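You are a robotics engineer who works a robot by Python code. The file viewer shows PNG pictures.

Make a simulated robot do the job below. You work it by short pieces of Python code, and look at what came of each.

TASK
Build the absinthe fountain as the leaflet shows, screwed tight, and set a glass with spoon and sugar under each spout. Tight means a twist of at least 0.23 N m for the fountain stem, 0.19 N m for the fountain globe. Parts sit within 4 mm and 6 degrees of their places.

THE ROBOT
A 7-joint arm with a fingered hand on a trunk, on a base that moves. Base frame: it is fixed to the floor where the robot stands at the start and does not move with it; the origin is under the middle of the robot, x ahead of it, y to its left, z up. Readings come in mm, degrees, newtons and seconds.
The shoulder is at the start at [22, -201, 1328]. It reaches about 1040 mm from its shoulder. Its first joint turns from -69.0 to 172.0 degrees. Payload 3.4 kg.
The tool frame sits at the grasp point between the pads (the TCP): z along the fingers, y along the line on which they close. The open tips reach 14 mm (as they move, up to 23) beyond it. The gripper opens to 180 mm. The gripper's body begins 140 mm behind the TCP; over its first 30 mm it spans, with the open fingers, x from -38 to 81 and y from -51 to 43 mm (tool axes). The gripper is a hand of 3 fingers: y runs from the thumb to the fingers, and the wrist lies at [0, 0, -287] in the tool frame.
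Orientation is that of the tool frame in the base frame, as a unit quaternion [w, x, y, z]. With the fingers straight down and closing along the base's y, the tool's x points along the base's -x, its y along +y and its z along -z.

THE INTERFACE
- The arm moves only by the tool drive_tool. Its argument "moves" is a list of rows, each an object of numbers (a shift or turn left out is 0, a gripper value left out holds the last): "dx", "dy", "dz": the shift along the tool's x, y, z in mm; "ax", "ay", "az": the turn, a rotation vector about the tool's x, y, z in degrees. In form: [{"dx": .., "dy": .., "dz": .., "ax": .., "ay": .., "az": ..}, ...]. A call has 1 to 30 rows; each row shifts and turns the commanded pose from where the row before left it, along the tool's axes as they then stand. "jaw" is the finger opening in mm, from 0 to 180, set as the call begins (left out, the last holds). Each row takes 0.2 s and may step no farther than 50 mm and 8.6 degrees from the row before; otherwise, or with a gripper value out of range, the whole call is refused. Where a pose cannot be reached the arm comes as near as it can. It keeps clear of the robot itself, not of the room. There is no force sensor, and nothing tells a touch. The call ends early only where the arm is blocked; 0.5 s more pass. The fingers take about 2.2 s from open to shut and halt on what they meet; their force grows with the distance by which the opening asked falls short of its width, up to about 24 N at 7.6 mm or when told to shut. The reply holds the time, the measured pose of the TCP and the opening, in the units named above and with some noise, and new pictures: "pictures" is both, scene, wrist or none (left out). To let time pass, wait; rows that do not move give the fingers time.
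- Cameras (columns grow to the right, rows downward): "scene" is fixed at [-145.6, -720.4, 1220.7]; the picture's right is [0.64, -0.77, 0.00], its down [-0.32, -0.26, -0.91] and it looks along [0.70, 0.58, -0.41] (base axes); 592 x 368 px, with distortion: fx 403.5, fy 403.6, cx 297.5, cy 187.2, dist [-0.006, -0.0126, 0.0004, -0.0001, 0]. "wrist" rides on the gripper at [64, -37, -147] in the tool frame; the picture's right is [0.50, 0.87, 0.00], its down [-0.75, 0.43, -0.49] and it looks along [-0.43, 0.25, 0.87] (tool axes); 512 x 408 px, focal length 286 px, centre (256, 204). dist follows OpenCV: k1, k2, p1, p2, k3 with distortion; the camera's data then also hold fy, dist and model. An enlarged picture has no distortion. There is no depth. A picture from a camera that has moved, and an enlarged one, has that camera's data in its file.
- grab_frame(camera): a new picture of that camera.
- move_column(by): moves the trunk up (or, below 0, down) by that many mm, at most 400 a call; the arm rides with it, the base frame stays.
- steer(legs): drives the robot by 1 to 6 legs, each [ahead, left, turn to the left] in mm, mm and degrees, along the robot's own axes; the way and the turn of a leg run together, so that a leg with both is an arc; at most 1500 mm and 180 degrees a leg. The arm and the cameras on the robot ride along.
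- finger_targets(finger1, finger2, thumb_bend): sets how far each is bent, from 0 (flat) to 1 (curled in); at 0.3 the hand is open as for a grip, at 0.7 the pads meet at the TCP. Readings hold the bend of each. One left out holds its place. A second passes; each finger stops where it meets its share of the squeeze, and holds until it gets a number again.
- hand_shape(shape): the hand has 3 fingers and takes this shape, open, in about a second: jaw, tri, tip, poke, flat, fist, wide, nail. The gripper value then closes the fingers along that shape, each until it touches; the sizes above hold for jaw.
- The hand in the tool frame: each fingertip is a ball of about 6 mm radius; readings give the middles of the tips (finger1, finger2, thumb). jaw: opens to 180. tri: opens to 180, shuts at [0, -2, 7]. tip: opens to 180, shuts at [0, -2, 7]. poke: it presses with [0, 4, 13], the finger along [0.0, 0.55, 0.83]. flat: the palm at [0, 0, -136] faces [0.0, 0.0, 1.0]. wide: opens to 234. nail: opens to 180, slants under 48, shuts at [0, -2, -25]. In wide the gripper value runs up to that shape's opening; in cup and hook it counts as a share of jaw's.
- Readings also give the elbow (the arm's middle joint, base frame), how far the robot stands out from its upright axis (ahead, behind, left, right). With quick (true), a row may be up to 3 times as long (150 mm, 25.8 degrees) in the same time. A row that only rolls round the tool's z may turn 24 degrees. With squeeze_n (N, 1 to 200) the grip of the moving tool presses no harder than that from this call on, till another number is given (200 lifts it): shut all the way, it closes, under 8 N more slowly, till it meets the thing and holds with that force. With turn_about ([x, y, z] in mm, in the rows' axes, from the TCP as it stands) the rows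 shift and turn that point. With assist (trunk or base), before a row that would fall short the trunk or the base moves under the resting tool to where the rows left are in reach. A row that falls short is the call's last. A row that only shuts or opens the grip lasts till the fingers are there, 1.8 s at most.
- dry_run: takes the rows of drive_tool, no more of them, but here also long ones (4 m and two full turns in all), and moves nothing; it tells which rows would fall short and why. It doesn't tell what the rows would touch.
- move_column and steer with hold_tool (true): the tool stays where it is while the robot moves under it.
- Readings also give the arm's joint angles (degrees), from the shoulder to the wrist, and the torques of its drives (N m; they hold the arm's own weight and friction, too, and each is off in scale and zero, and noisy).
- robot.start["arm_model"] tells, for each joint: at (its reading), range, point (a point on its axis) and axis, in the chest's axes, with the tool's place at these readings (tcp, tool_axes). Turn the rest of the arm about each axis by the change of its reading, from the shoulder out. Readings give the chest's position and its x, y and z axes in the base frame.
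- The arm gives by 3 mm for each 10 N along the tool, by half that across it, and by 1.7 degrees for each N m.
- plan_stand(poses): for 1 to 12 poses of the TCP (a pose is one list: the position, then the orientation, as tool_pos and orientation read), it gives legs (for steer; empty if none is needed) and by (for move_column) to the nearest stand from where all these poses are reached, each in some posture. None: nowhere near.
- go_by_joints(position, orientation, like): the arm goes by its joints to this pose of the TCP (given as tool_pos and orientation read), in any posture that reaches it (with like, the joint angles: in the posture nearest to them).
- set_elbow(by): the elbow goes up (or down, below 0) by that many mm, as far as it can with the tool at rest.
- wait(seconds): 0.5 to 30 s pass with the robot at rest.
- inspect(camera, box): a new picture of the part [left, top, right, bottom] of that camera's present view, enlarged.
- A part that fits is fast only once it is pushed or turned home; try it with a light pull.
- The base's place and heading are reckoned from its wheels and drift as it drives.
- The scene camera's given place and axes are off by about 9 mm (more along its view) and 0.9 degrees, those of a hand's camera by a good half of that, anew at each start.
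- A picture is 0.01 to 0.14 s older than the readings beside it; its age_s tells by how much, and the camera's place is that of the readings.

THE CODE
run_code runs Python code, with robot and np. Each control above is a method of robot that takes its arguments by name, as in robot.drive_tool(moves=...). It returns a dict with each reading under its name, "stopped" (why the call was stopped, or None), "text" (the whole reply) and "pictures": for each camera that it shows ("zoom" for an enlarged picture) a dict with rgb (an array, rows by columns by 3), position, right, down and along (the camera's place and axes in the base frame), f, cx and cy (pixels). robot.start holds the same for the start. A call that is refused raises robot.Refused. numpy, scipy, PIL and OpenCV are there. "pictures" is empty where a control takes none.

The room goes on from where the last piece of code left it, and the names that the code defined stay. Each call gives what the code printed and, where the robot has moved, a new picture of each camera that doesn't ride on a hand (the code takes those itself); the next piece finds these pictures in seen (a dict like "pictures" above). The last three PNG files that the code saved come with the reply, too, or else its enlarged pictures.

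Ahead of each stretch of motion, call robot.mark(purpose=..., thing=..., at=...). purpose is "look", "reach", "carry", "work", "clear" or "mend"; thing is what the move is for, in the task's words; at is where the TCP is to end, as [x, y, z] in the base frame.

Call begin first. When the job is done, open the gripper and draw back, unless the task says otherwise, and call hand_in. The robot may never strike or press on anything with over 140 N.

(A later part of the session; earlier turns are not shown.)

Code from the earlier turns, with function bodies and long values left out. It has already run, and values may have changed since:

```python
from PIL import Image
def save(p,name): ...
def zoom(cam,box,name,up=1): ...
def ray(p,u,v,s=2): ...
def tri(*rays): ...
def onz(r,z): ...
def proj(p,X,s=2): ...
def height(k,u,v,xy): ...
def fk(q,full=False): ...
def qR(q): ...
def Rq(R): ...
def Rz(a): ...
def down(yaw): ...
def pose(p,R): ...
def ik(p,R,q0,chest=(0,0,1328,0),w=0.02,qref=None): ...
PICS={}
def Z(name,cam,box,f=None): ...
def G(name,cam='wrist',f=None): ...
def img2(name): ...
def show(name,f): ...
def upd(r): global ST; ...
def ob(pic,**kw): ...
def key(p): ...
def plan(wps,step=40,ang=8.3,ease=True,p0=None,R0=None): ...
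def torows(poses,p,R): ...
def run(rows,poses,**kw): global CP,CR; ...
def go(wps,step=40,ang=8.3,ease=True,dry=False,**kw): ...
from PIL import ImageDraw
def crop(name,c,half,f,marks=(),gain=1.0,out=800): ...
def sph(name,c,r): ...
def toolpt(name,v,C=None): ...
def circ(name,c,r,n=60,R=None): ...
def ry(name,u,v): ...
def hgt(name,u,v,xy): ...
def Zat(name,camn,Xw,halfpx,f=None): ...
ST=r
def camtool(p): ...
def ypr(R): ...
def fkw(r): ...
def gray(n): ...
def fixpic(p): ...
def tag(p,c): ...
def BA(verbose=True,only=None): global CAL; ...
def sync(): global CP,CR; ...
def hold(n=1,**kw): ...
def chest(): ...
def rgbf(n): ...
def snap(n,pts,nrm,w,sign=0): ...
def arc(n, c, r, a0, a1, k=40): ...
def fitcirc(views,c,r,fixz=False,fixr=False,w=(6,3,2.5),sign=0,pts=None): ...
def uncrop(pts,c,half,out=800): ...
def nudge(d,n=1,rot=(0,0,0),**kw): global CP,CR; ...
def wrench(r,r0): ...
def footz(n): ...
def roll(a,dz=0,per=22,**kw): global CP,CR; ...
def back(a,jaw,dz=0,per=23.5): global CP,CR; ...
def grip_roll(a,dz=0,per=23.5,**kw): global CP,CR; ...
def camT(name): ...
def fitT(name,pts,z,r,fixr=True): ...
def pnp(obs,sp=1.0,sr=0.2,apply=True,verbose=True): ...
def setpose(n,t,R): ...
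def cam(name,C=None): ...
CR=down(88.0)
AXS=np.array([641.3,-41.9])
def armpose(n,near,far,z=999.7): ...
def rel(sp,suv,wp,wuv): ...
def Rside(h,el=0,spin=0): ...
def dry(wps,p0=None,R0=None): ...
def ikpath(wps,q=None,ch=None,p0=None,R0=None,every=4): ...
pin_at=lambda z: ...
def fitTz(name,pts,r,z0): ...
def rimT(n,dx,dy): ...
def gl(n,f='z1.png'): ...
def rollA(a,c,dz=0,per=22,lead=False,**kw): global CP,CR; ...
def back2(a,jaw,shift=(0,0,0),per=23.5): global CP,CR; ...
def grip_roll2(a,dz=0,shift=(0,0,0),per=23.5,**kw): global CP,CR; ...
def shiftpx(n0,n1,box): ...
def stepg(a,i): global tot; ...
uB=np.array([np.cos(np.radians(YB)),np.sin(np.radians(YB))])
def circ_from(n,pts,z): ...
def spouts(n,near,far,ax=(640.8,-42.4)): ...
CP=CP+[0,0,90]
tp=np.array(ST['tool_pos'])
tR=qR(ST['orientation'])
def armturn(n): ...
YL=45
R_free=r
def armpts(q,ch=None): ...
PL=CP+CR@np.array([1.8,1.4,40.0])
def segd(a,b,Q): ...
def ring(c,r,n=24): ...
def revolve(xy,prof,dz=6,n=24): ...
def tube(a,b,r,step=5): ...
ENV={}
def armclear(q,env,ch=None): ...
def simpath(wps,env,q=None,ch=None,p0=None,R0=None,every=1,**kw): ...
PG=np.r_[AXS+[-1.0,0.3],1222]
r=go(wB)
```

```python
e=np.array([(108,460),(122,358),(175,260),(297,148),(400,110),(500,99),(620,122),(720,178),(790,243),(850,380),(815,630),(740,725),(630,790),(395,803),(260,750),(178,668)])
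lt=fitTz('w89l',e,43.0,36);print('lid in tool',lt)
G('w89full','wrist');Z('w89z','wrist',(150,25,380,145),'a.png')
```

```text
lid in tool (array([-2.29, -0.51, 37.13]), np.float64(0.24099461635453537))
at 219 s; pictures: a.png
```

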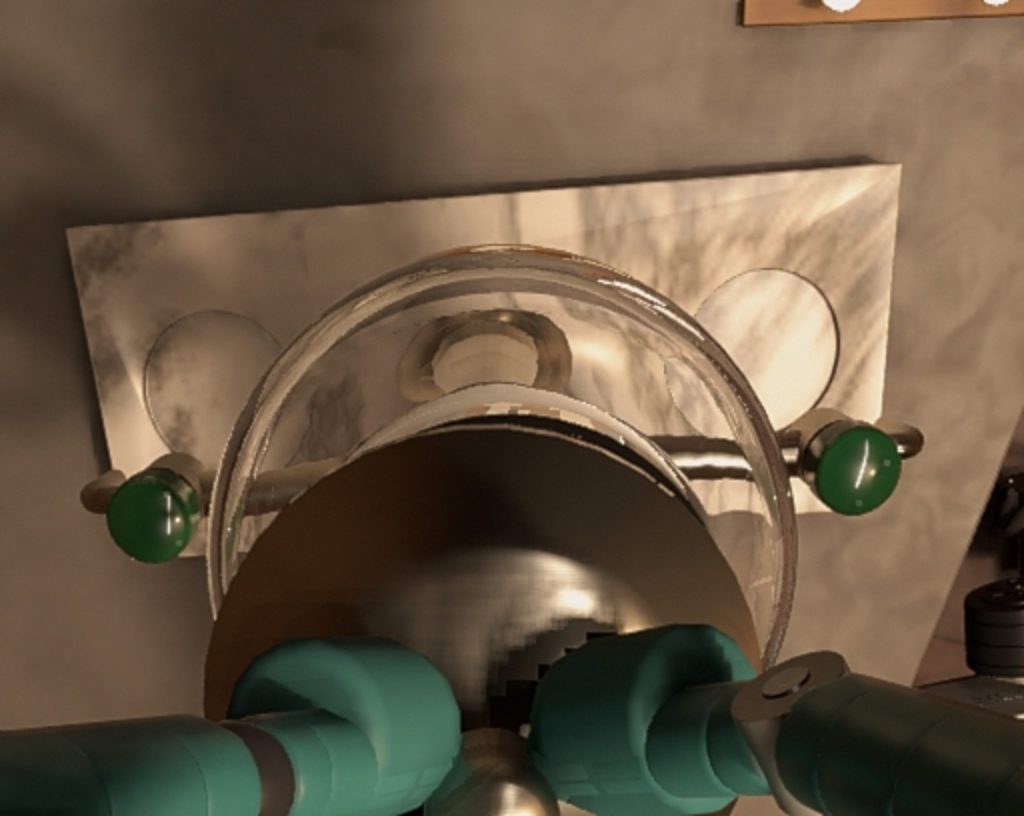

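```python
g=np.array([(405,101),(450,88),(520,80),(600,89),(680,122),(750,177),(780,215)])
gt=fitT('w89l',g,71.6,39.7);print('rim in tool',gt)
cT=camT('w89z');a=onz(ray(cT,151,515),208);b=onz(ray(cT,858,469),208);print('taps mid',(a+b)/2,np.linalg.norm(a-b))
cT0=camT('w81z');a=onz(ray(cT0,150,491),167.5);b=onz(ray(cT0,877,468),167.5);print('before: taps mid',(a+b)/2,np.linalg.norm(a-b))
g0=np.array([(270,660),(292,540),(370,455),(520,412),(660,452),(740,540),(767,650),(745,760),(300,760)]);print('before: rim',fitTz('w81z',g0,39.7,31))
d=CR@np.r_[gt[0][:2]-lt[0][:2],0];print('needed world shift',d,'along scene right',d@[.64,-.77,0])
```

```text
rim in tool (array([ 0.53,  3.69, 39.7 ]), np.float64(0.1280441965693124))
taps mid [  1.2    5.42 208.  ] 192.23569266337128
before: taps mid [  0.46   1.42 167.5 ] 192.38444564610708
before: rim (array([ 1.11, -0.27, 26.16]), np.float64(0.5052353695957931))
needed world shift [-4.94 -1.04  0.  ] along scene right -2.3635657217598736
at 219 s; pictures: none, as the robot has not moved
```

```python
r=go([(CP+[-4.3,-0.6,-17],None,9)])
G('w90full','wrist');Z('w90z','wrist',(150,25,380,145),'a.png')
Zat('s90l','scene',(641,-42,1175),49);crop('s90l',proj(cam('s90l'),np.array([641,-42,1175.])),260,'c.png',gain=2.2)
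```

```text
t 219.6 stop None tcp [637.1, -43.8, 1203.8] ypr [67.98  0.   -0.41] gap 15.3
  q [75.5, 104.3, -66.0, 111.3, -83.7, 97.7, 50.6] tau [3.61, 3.47, 7.06, -0.27, 0.94, 0.03, -0.01]
  err [ 1.1 -1.6 -1.2] [-0.16 -0.38 -0.02] rows 2
at 220 s; pictures: scene, a.png, c.png
```

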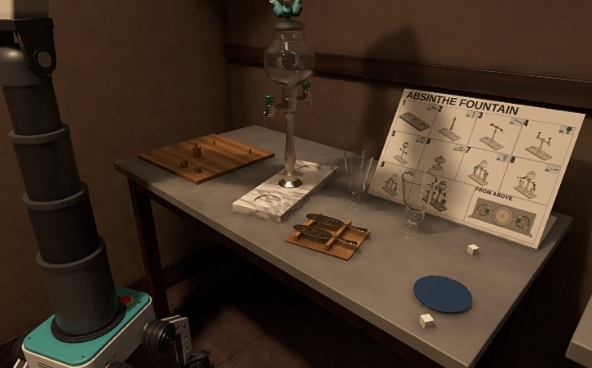

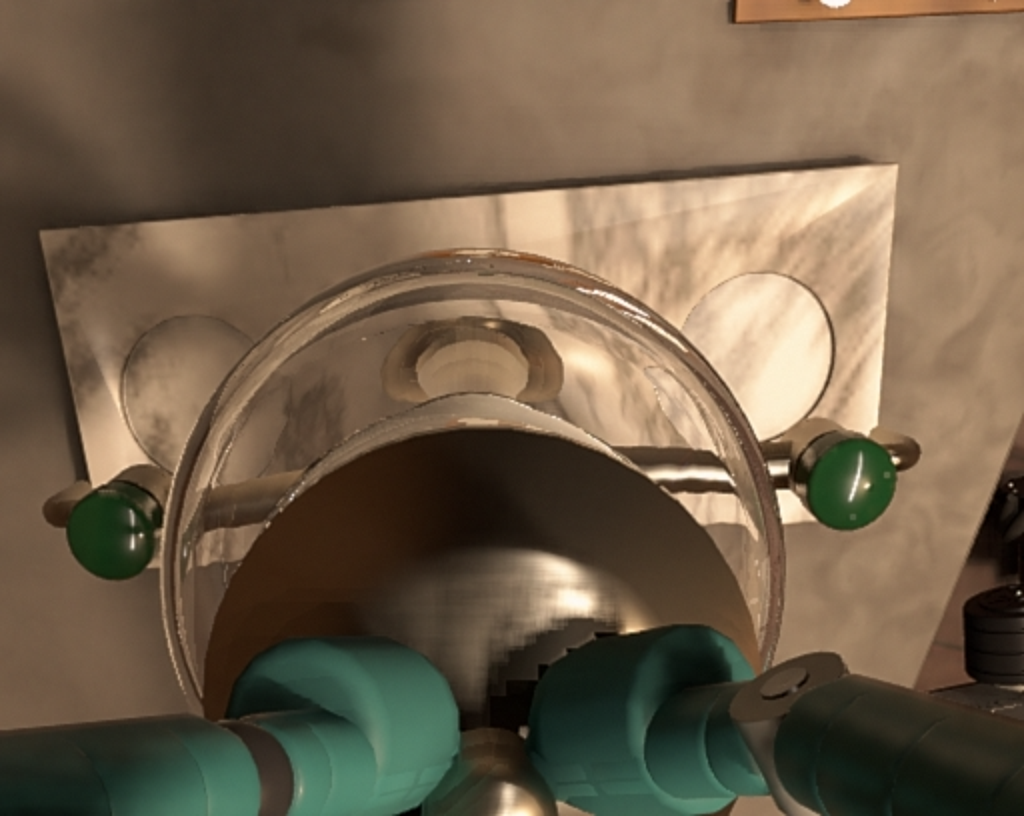

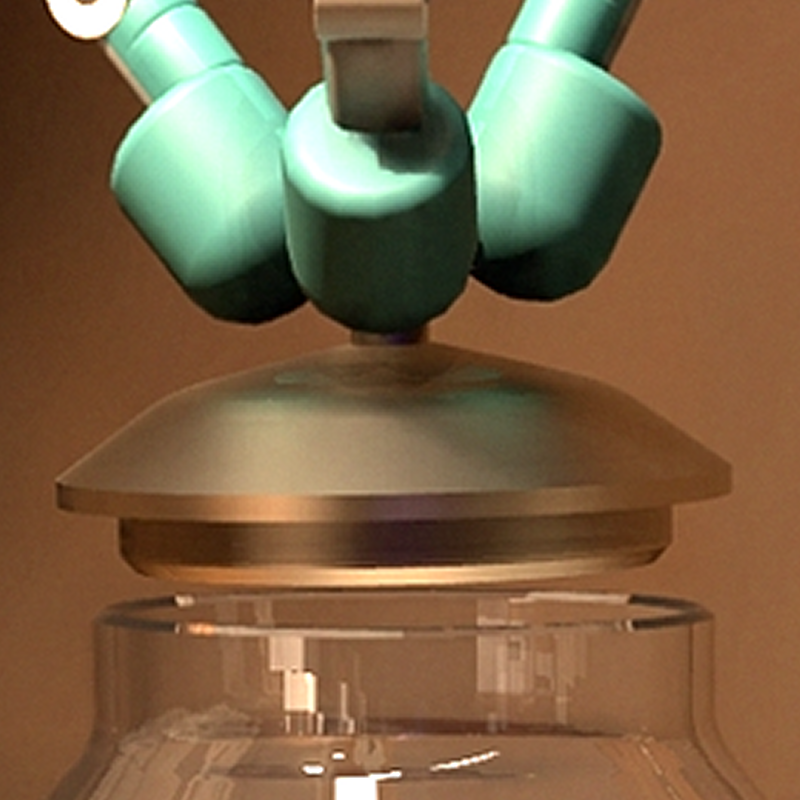

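```python
cT=camT('w90z');a=onz(ray(cT,111,531),190);b=onz(ray(cT,851,483),190);m=(a+b)/2;print(m,np.linalg.norm(a-b))
rim=gt[0][:2]+(m[:2]-np.array([1.2,5.42]))
d=CR@np.r_[rim-lt[0][:2],0];rt=np.array([.64,-.77,0]);dp=np.array([.77,.64,0]);print(d,d@rt,d@dp)
sh=1.0*rt+np.clip(d@dp,-2,2)*dp*0.8
r=go([(CP+sh+[0,0,-3],None,4),(CP+sh+[0,0,-12.6],None,5)],ease=False);print(wrench(r,R_free)[1],r['fingertips'])
Zat('s91l','scene',(641,-42,1175),49);crop('s91l',proj(cam('s91l'),np.array([641,-42,1175.])),260,'c.png',gain=2.2)
```

```text
[ -2.18  -0.24 190.  ] 192.2279348867769
[ 1.57 -0.03  0.  ] 1.0239992949625076 1.189187609626053
t 220.9 stop None tcp [637.7, -43.9, 1190.4] ypr [67.98  0.   -0.41] gap 15.3
  q [76.7, 104.4, -68.7, 111.6, -84.5, 96.2, 50.5] tau [4.02, 2.39, 7.49, -0.76, 0.8, 0.21, 0.15]
  err [ 0.33 -1.54 -2.  ] [-0.16 -0.38 -0.02] rows 3
[-0.7   3.33 -4.  ] [[8.8, 6.1, 6.9], [-11.7, 7.4, 7.0], [0.2, -11.7, 6.7]]
at 221 s; pictures: scene, c.png
```

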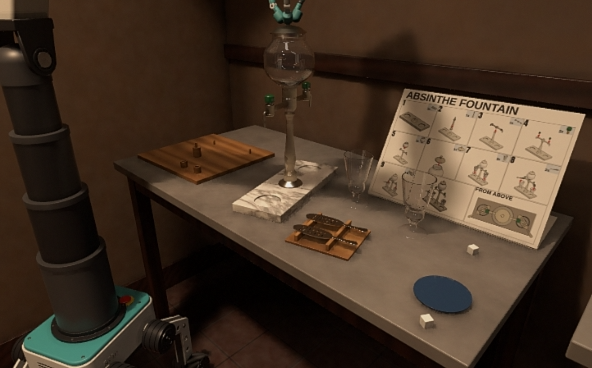

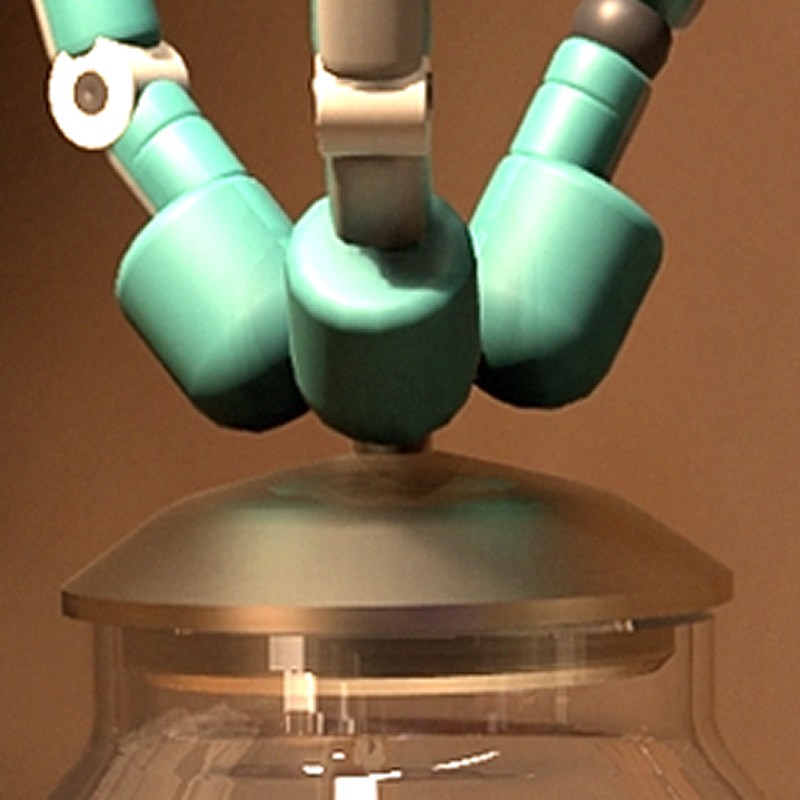

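```python
Zat('s92g1','scene',(683,-232,808),58,'a.png');Zat('s92g2','scene',(636,-412,808),62,'b.png')
for n in PICS:
    if PICS[n]['cam']!='wrist': continue
    c=cam(n);H,W=np.asarray(PICS[n]['rgb']).shape[:2];out=[]
    for nm,Pw in(('g1',(683,-232,874)),('g2',(636,-412,874))):
        Pw=np.array(Pw,float);d=(Pw-c['position'])@c['along'];u=proj(c,Pw,1)
        if d>0 and 20<u[0]<W-20 and 20<u[1]<H-20: out.append((nm,round(c['f']/d*2,1),(2*u).round(0).tolist()))
    if out: print(n,c['position'].round(0),out)
show('w0glass','c.png')
```

```text
w0glass [ 312. -561. 1178.] [('g1', np.float64(2.9), [671.0, 686.0]), ('g2', np.float64(3.3), [274.0, 425.0])]
w0full [ 312. -561. 1178.] [('g1', np.float64(1.1), [622.0, 719.0]), ('g2', np.float64(1.3), [467.0, 616.0])]
w7full [ 602.   14. 1071.] [('g1', np.float64(1.9), [412.0, 649.0])]
w7c [ 602.   14. 1071.] [('g1', np.float64(3.8), [535.0, 489.0]), ('g2', np.float64(3.1), [168.0, 766.0])]
w8full [ 605.   16. 1062.] [('g1', np.float64(2.0), [405.0, 666.0])]
w9full [ 604.   16. 1059.] [('g1', np.float64(2.0), [404.0, 670.0])]
w14full [ 571.  -31. 1047.] [('g1', np.float64(2.5), [69.0, 532.0])]
w15full [ 588.    4. 1047.] [('g1', np.float64(2.2), [297.0, 669.0])]
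w29full [ 593.  -96. 1189.] [('g1', np.float64(2.2), [137.0, 48.0])]
w59full [ 596.   10. 1268.] [('g1', np.float64(1.2), [414.0, 433.0]), ('g2', np.float64(1.1), [263.0, 540.0])]
w59globe [ 596.   10. 1268.] [('g1', np.float64(2.1), [332.0, 430.0]), ('g2', np.float64(1.9), [75.0, 612.0])]
w60full [ 590.   10. 1258.] [('g1', np.float64(1.3), [415.0, 443.0]), ('g2', np.float64(1.1), [260.0, 550.0])]
w60globe [ 590.   10. 1258.] [('g1', np.float64(2.1), [333.0, 446.0]), ('g2', np.float64(1.9), [70.0, 629.0])]
w63full [ 587.    9. 1246.] [('g1', np.float64(1.3), [413.0, 451.0]), ('g2', np.float64(1.1), [254.0, 560.0])]
w63globe [ 587.    9. 1246.] [('g1', np.float64(2.2), [329.0, 461.0]), ('g2', np.float64(1.9), [59.0, 646.0])]
w64full [ 568.  -32. 1245.] [('g1', np.float64(1.4), [282.0, 354.0])]
w65full [ 589.    8. 1243.] [('g1', np.float64(1.3), [387.0, 442.0]), ('g2', np.float64(1.2), [216.0, 541.0])]
w65globe [ 589.    8. 1243.] [('g1', np.float64(2.2), [286.0, 445.0])]
w70full [ 589.    8. 1243.] [('g1', np.float64(1.3), [387.0, 442.0]), ('g2', np.float64(1.2), [216.0, 541.0])]
w71full [ 573.  -28. 1243.] [('g1', np.float64(1.4), [274.0, 353.0])]
w72full [ 571.  -29. 1241.] [('g1', np.float64(1.4), [275.0, 355.0])]
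w73full [ 572.  -26. 1239.] [('g1', np.float64(1.4), [270.0, 356.0])]
at 221 s; pictures: a.png, b.png, c.png
```

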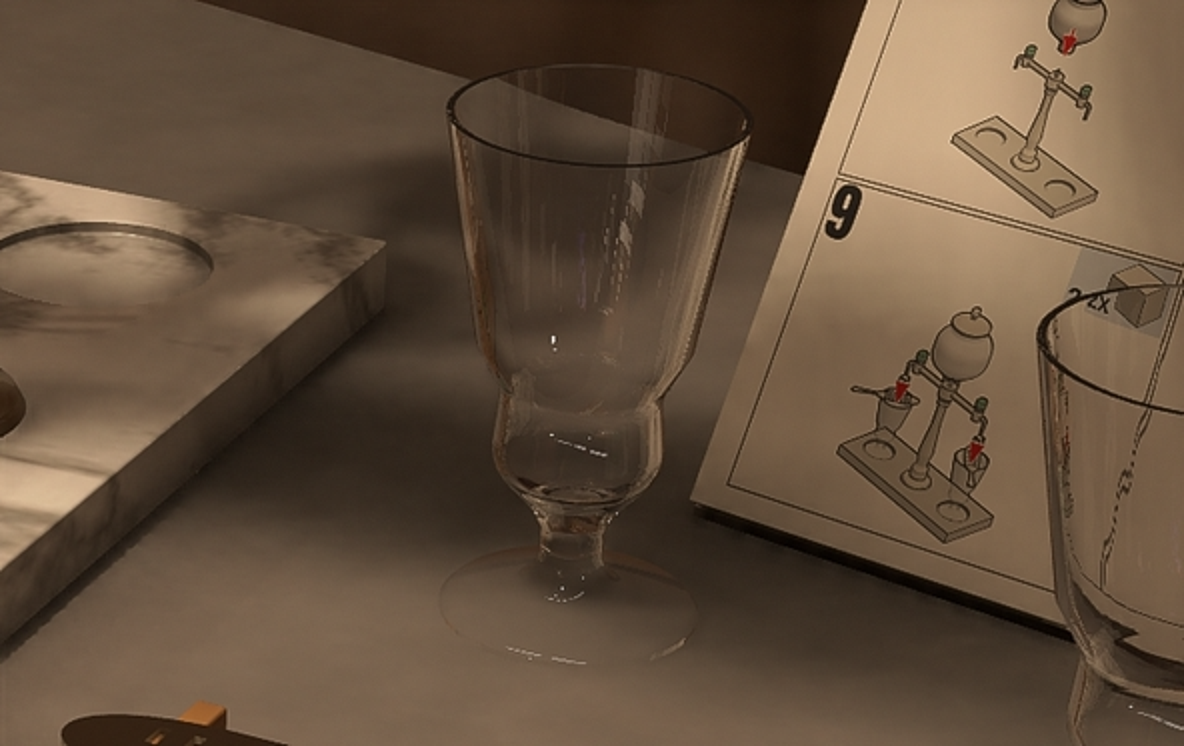

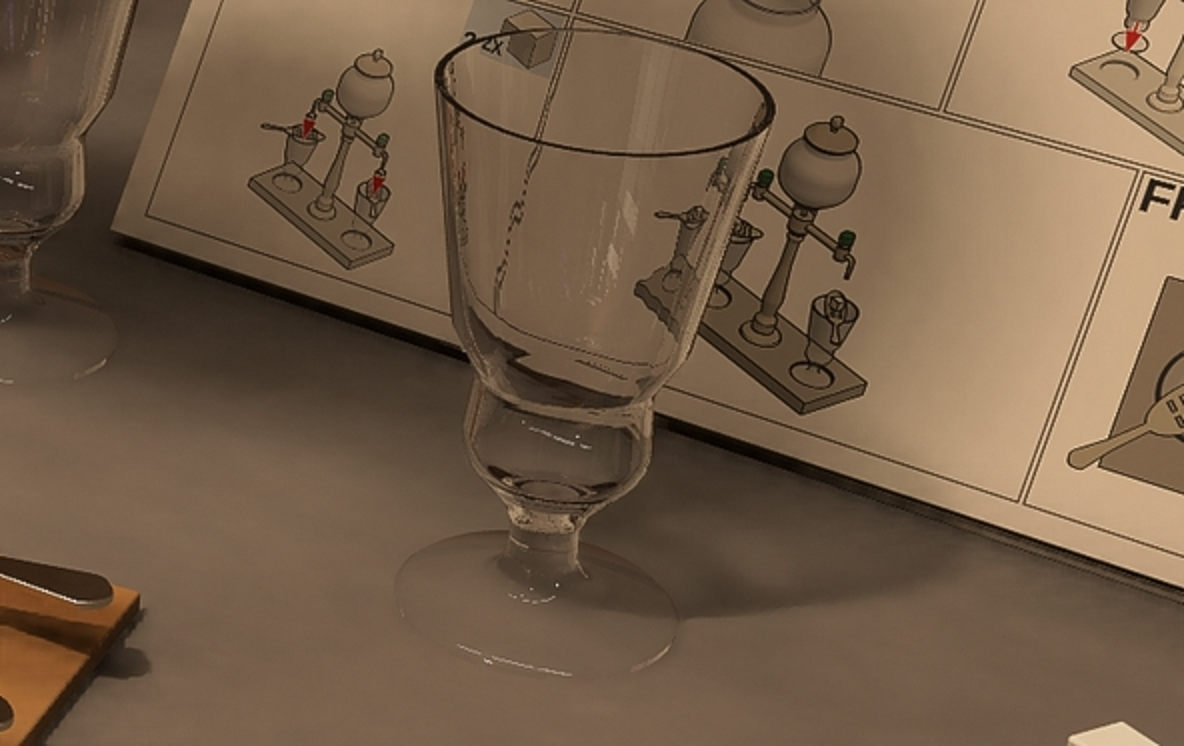

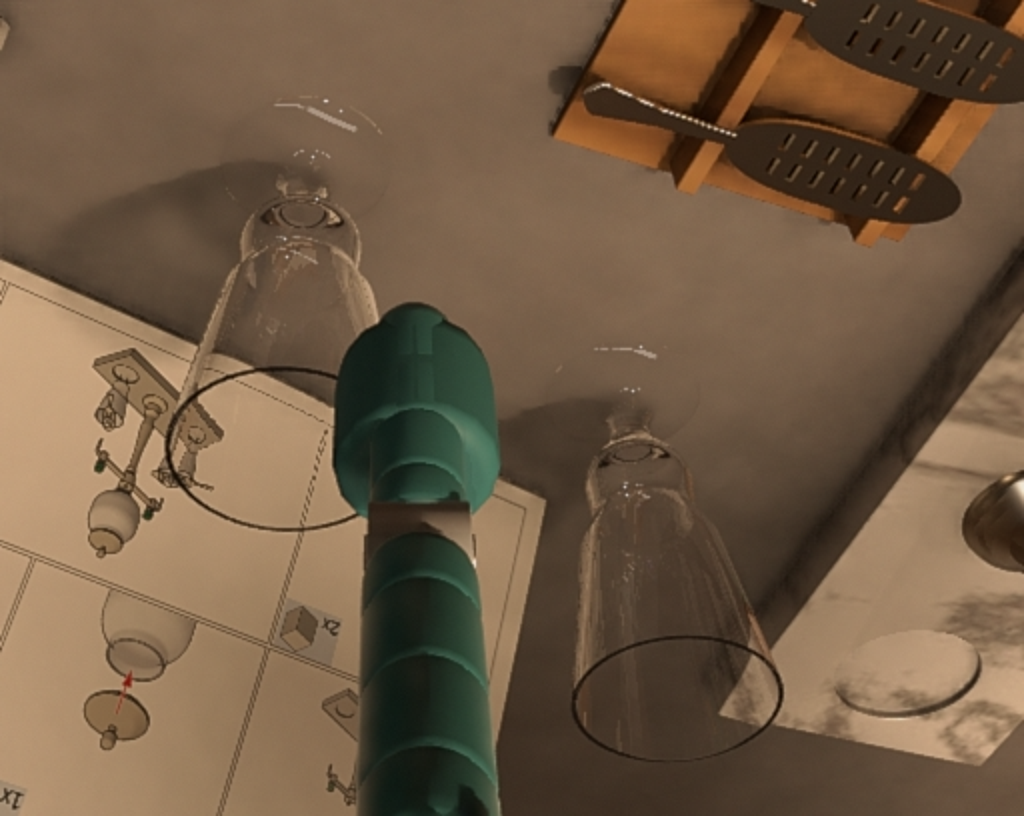

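```python
show('w7c','a.png')
Z('s92lf','scene',(455,190,555,252),'b.png')
Z('s92lf2','scene',(405,135,565,235),'c.png')
```

```text
at 221 s; pictures: a.png, b.png, c.png
```

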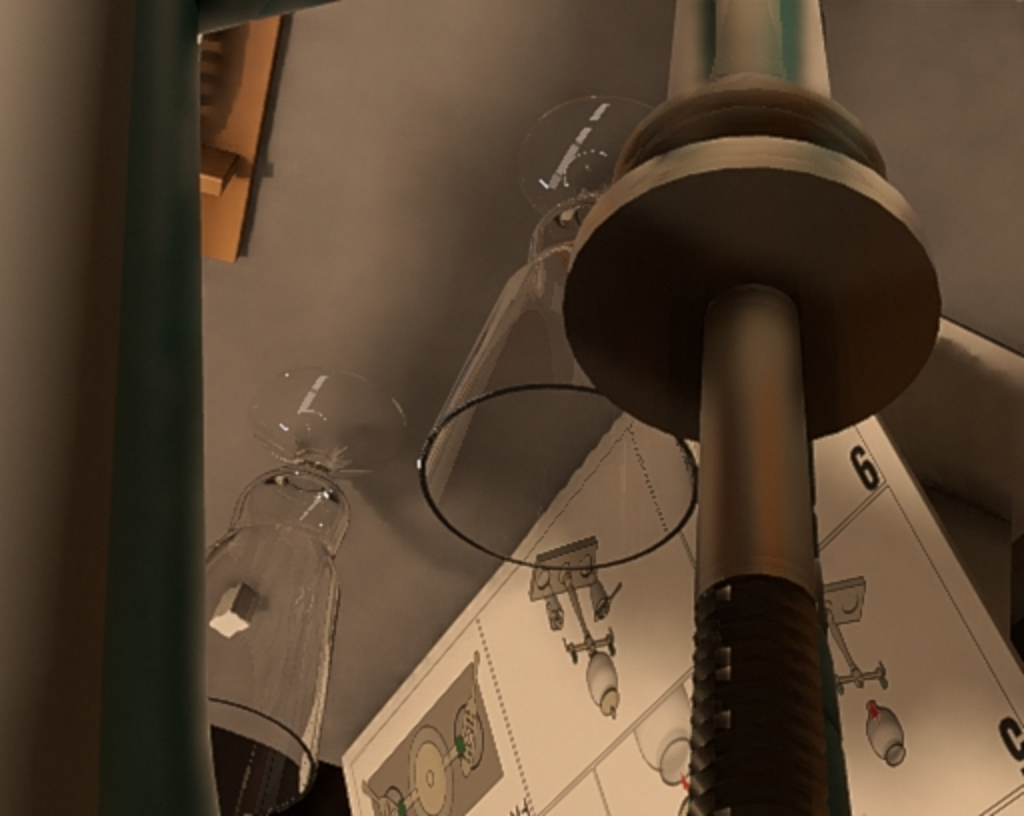

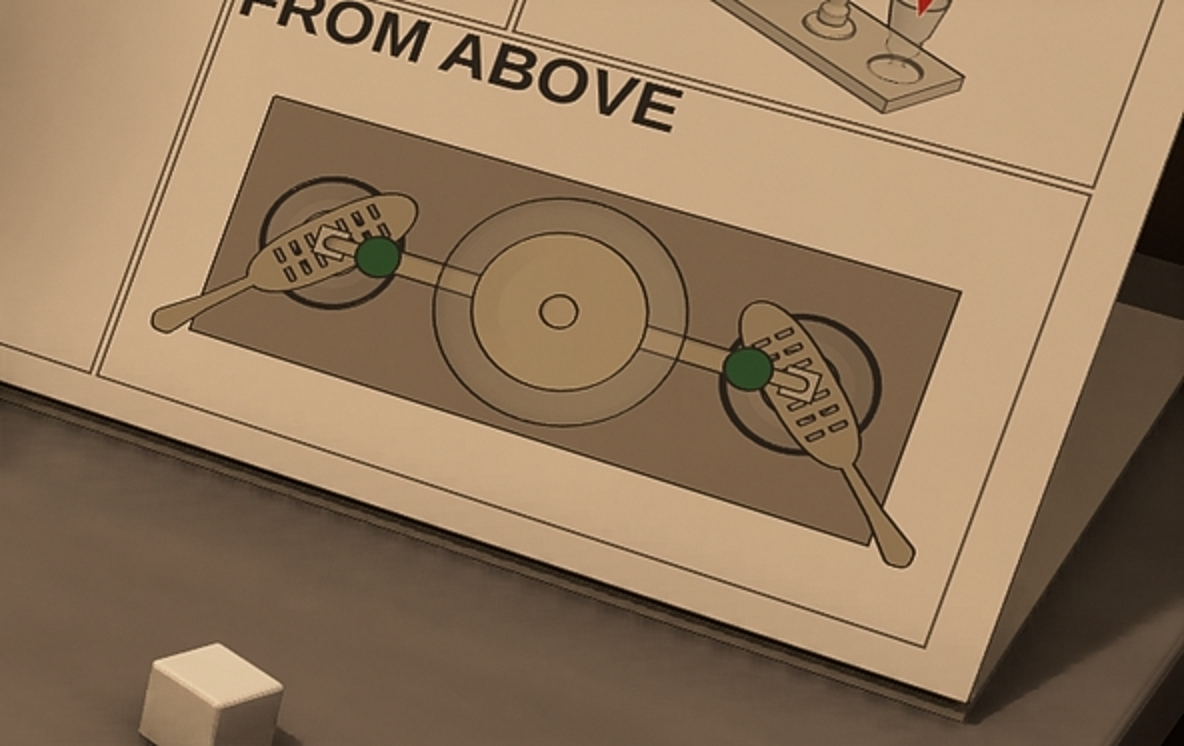

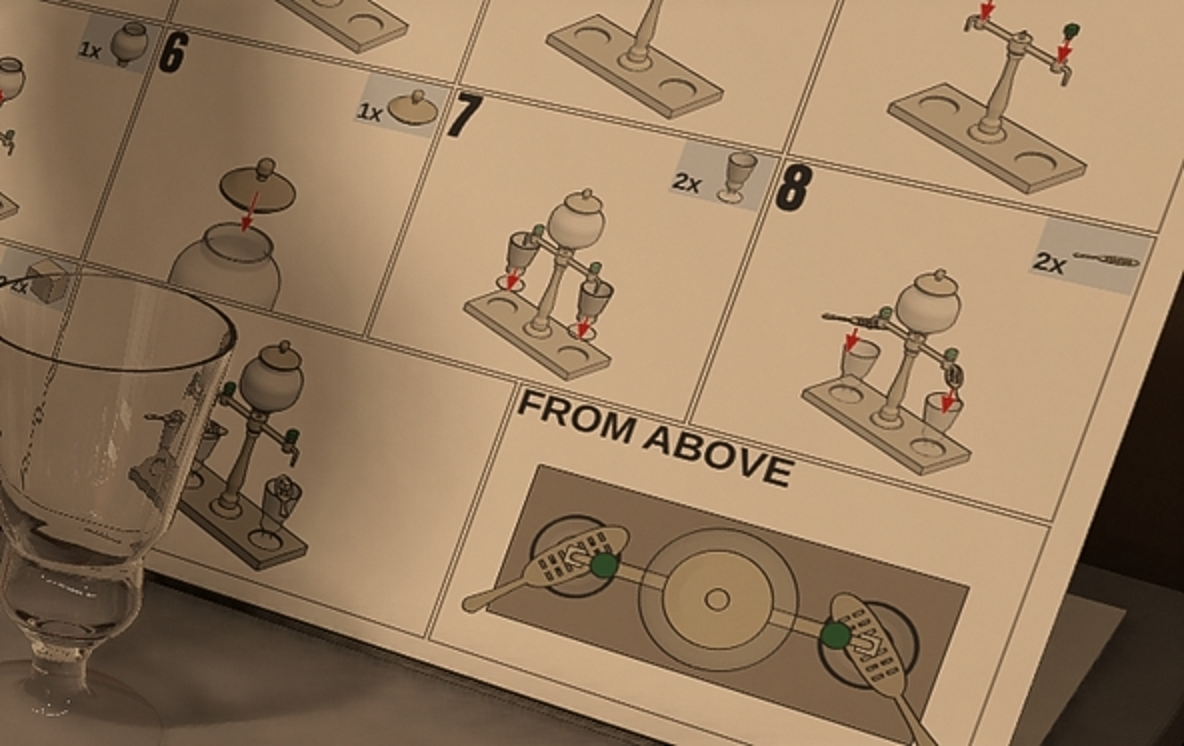

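```python
import cv2
src=np.float32([(274,96),(962,291),(870,546),(189,329)]);L_,W_=174.2,69.4;k=3
dst=np.float32([(-L_,-W_),(L_,-W_),(L_,W_),(-L_,W_)])*k+np.float32([660,300])
Hm=cv2.getPerspectiveTransform(src,dst);im=cv2.warpPerspective(np.asarray(img2('s92lf')),Hm,(1320,660),flags=cv2.INTER_CUBIC)
im=Image.fromarray(np.clip(im*1.4,0,255).astype(np.uint8));d=ImageDraw.Draw(im)
for sg in(-1,1):
    c=np.array([660+sg*119.1*k,300]);d.line([tuple(c-60*k*np.array([sg,1])/2**.5),tuple(c+120*k*np.array([sg,1])/2**.5)],fill=(255,0,0))
    for s_ in(-50,0,50,100):
        p=c+s_*k*np.array([sg,1])/2**.5;d.ellipse([p[0]-2,p[1]-2,p[0]+2,p[1]+2],fill=(0,0,255))
im.save('a.png')
g1=[('s92g1',np.array([(449,108),(480,80),(590,65),(700,83),(752,122),(720,152),(610,166),(500,150)])),('w0glass',np.array([(574,705),(600,660),(690,637),(760,658),(782,695),(755,738),(675,761),(600,743)])),('w7c',np.array([(422,467),(450,413),(550,386),(680,441),(695,480),(665,540),(570,568),(470,542)]))]
g2=[('s92g2',np.array([(438,76),(470,46),(570,29),(690,47),(773,108),(740,142),(640,155),(500,130)])),('w0glass',np.array([(167,445),(200,391),(285,368),(335,376),(355,517),(290,528),(210,506)])),('w7c',np.array([(212,699),(270,719),(316,770),(300,798)]))]
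GL=[]
for g,c0 in((g1,(683,-232,874)),(g2,(636,-412,874))):
    c,r_,_=fitcirc(None,c0,38,pts=g);g=[(n,snap(n,p,(p-p.mean(0))/np.linalg.norm(p-p.mean(0),axis=1)[:,None],0.3)) if 0 else (n,p) for n,p in g];GL.append(c)
crop('s92g1',(590,370),350,'b.png',gain=1.8,marks=[circ('s92g1',GL[0],37.5),circ('s92g1',np.r_[GL[0][:2],742],32.5)],out=1000)
crop('s92g2',(590,370),370,'c.png',gain=1.8,marks=[circ('s92g2',GL[1],37.5),circ('s92g2',np.r_[GL[1][:2],742],32.5)],out=1000)
```

```text
circle [ 687.2  -226.    874.46] 35.99 rms 1.64 26
circle [ 644.1  -403.25  874.02] 36.02 rms 1.12 21
at 221 s; pictures: a.png, b.png, c.png
```

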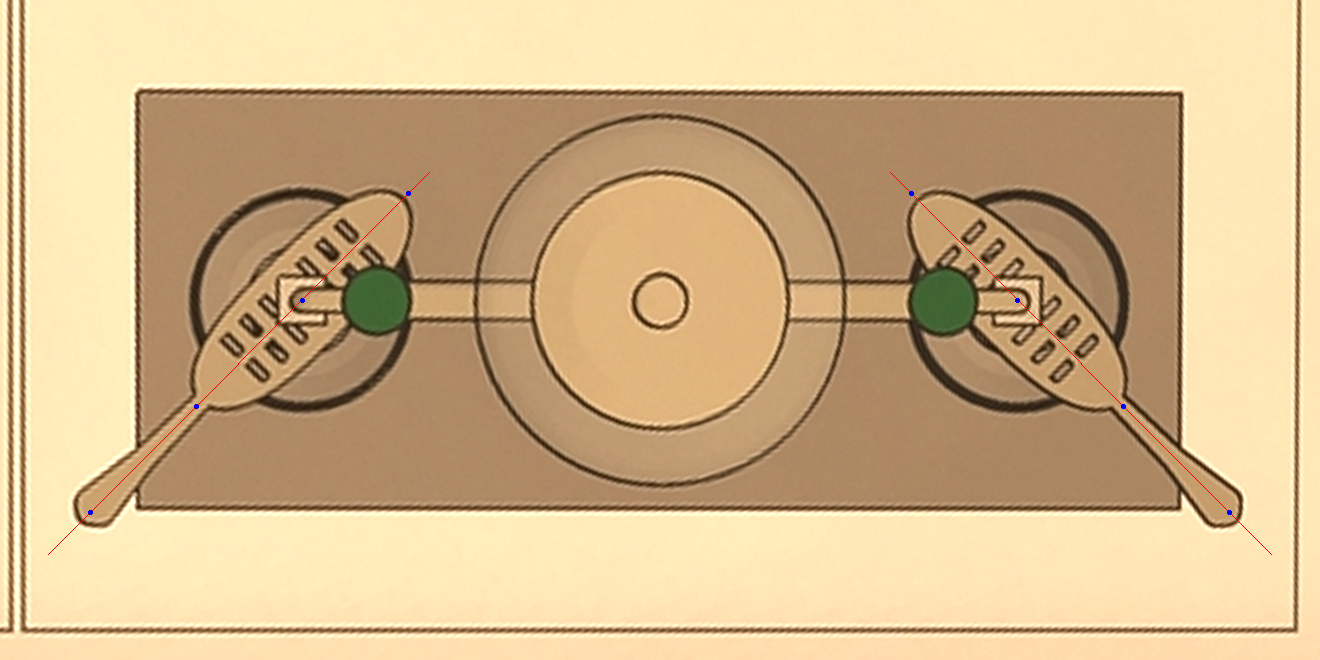

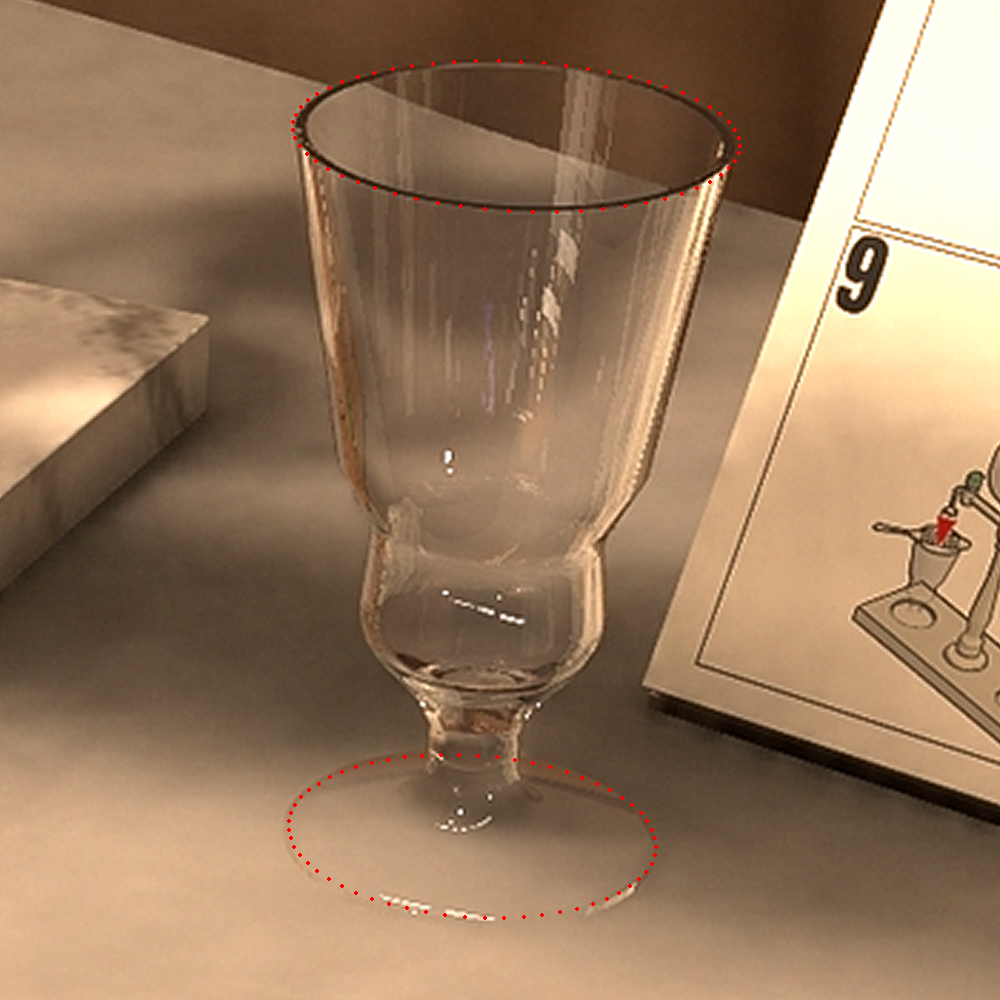

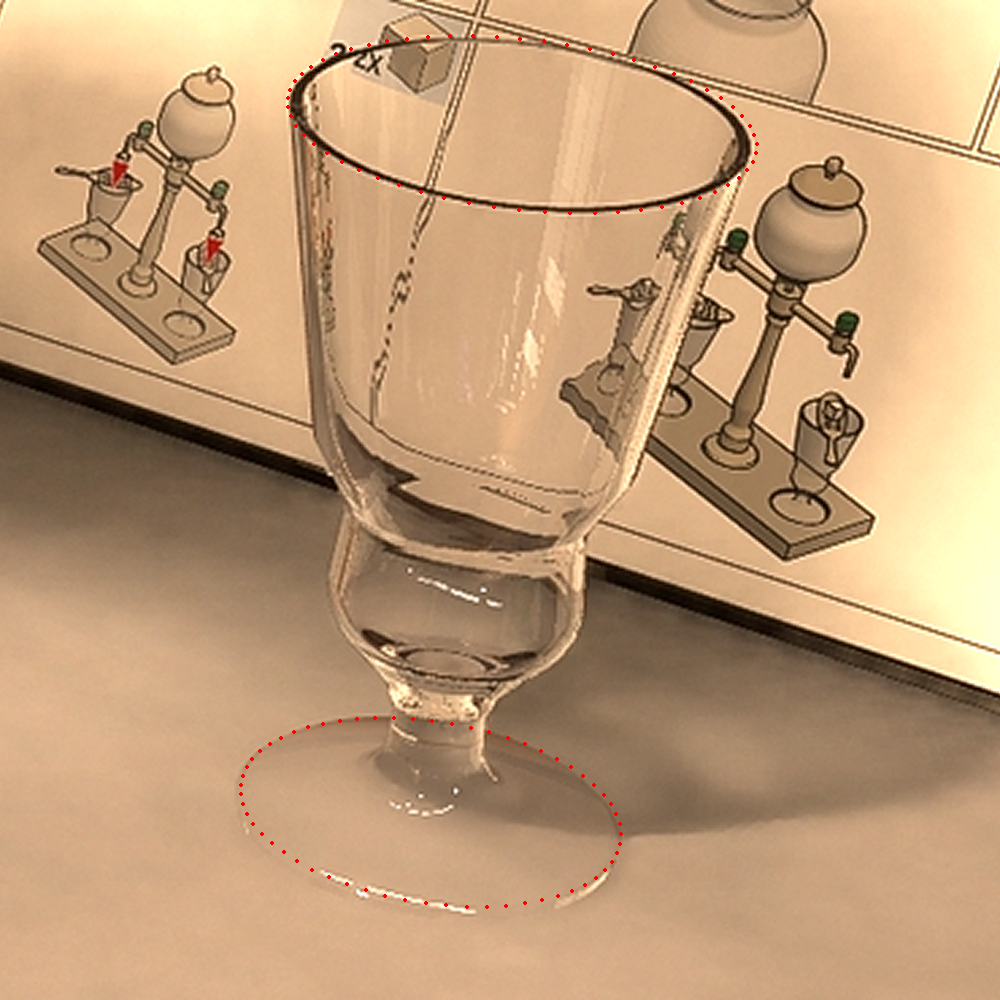

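```python
FD={'f1':np.array([.866,.5,0]),'f2':np.array([-.866,.5,0]),'th':np.array([0,-1.,0])}
def inplane(n,uv,f,tp,tR):
    o,d=ry(n,*uv);o=tR.T@(o-tp);d=tR.T@d;nn=np.cross(FD[f],[0,0,1]);t=-(o@nn)/(d@nn);p=o+t*d;return np.array([p@FD[f],p[2]]).round(1)
u=lambda p:uncrop([p],(592,373),373,1100)[0]
for f,pts in(('f1',[(415,288),(270,539),(265,740),(315,880)]),('th',[(635,288),(797,527),(800,727),(806,871)])):
    print(f,[inplane('s82h',u(p),f,tp,tR) for p in pts])
tp2=PICS['s85l'].get('tp');print(tp2)
tp2=np.array([531.7,423.7,841])+[1.0,0.3,0];R2=down(45)
for f,pts in(('f1',[(360,45),(428,230)]),('th',[(745,150),(800,-10)])):
    print(f,[inplane('s85l',p,f,tp2,R2) for p in pts])
tp3=np.array(ST['tool_pos']);R3=qR(ST['orientation'])
Z('s93h','scene',(215,0,355,60),'a.png')
show('w89full','b.png')
```

```text
f1 [array([  32.2, -141. ]), array([ 77.9, -82. ]), array([ 85.1, -31.5]), array([75.5,  6.6])]
th [array([  33.1, -140.4]), array([ 79.4, -83.3]), array([ 77.4, -32.1]), array([77.1,  6.3])]
[533.2 423.4 840.7]
f1 [array([ 62.6, -71.1]), array([ 50.8, -20.8])]
th [array([ 45.5, -27.2]), array([ 64.9, -69. ])]
at 221 s; pictures: a.png, b.png
```

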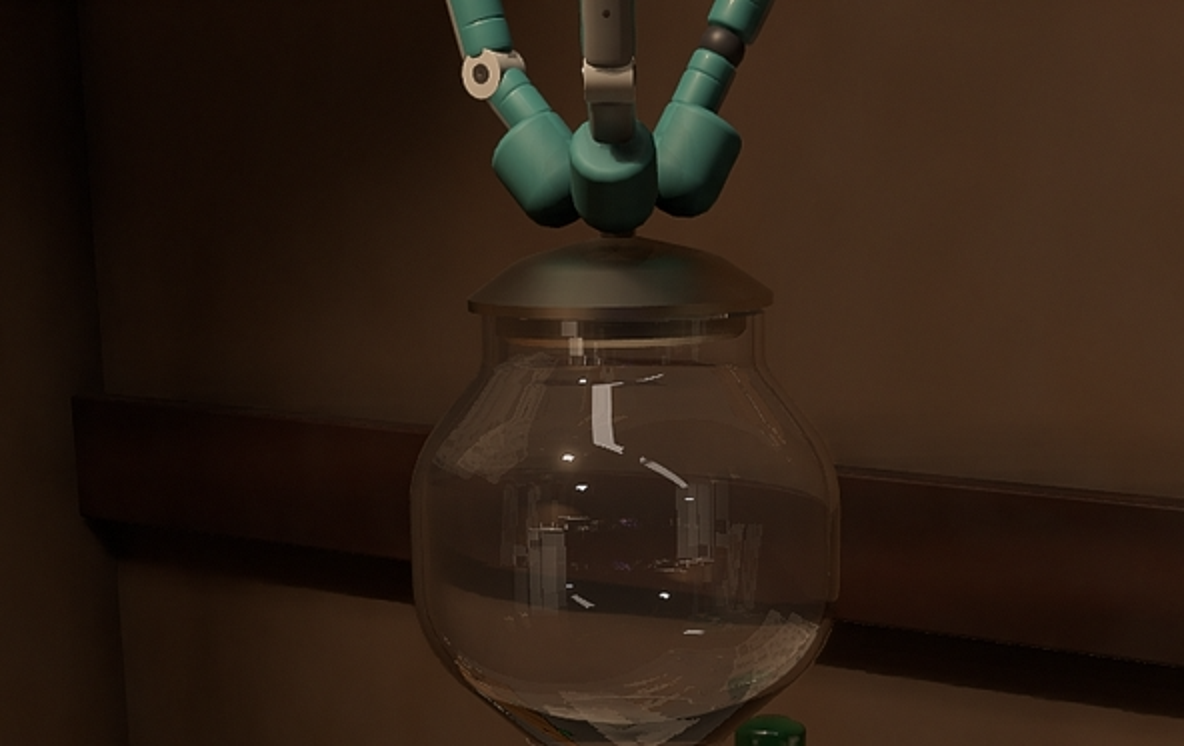

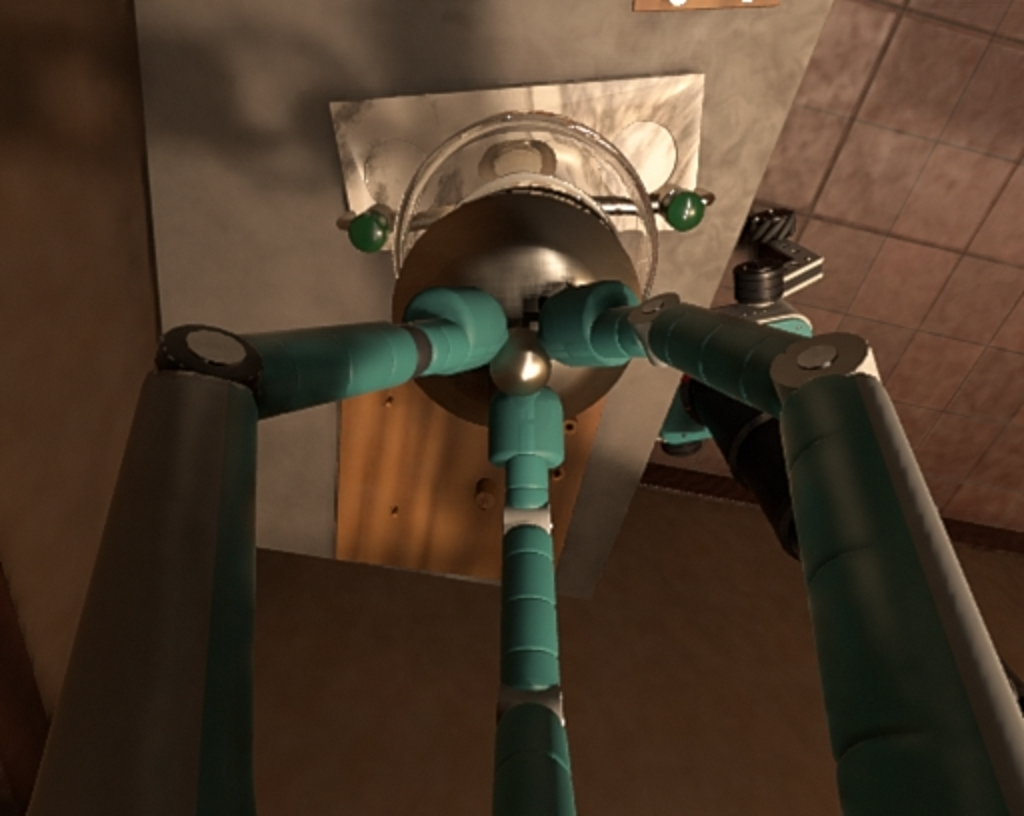

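```python
Zat('s94sp','scene',(510,-280,760),50,'a.png');show('w0spoons','b.png')
for n in PICS:
    if PICS[n]['cam']!='wrist': continue
    c=cam(n);H,W=np.asarray(PICS[n]['rgb']).shape[:2];Pw=np.array((500,-290,762.));d=(Pw-c['position'])@c['along'];u=proj(c,Pw,1)
    if d>0 and 20<u[0]<W-20 and 20<u[1]<H-20: print(n,c['position'].round(0),round(c['f']/d*2,1),(2*u).round(0))
show('w59rack','c.png')
```

```text
w0spoons [ 312. -561. 1178.] 4.8 [458. 431.]
w0sugar [ 312. -561. 1178.] 2.0 [880. 728.]
w0glass [ 312. -561. 1178.] 2.9 [785.  52.]
w0full [ 312. -561. 1178.] 1.1 [667. 470.]
w7full [ 602.   14. 1071.] 1.5 [144. 463.]
w8full [ 605.   16. 1062.] 1.6 [132. 473.]
w9full [ 604.   16. 1059.] 1.6 [130. 475.]
w59full [ 596.   10. 1268.] 1.1 [230. 309.]
w59rack [ 596.   10. 1268.] 3.7 [343. 506.]
w60full [ 590.   10. 1258.] 1.1 [228. 314.]
w63full [ 587.    9. 1246.] 1.1 [221. 319.]
w64full [ 568.  -32. 1245.] 1.4 [146.  94.]
w65full [ 589.    8. 1243.] 1.2 [199. 293.]
w70full [ 589.    8. 1243.] 1.2 [199. 293.]
w71full [ 573.  -28. 1243.] 1.4 [138.  91.]
w72full [ 571.  -29. 1241.] 1.4 [139.  93.]
w73full [ 572.  -26. 1239.] 1.4 [133.  93.]
at 221 s; pictures: a.png, b.png, c.png
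```

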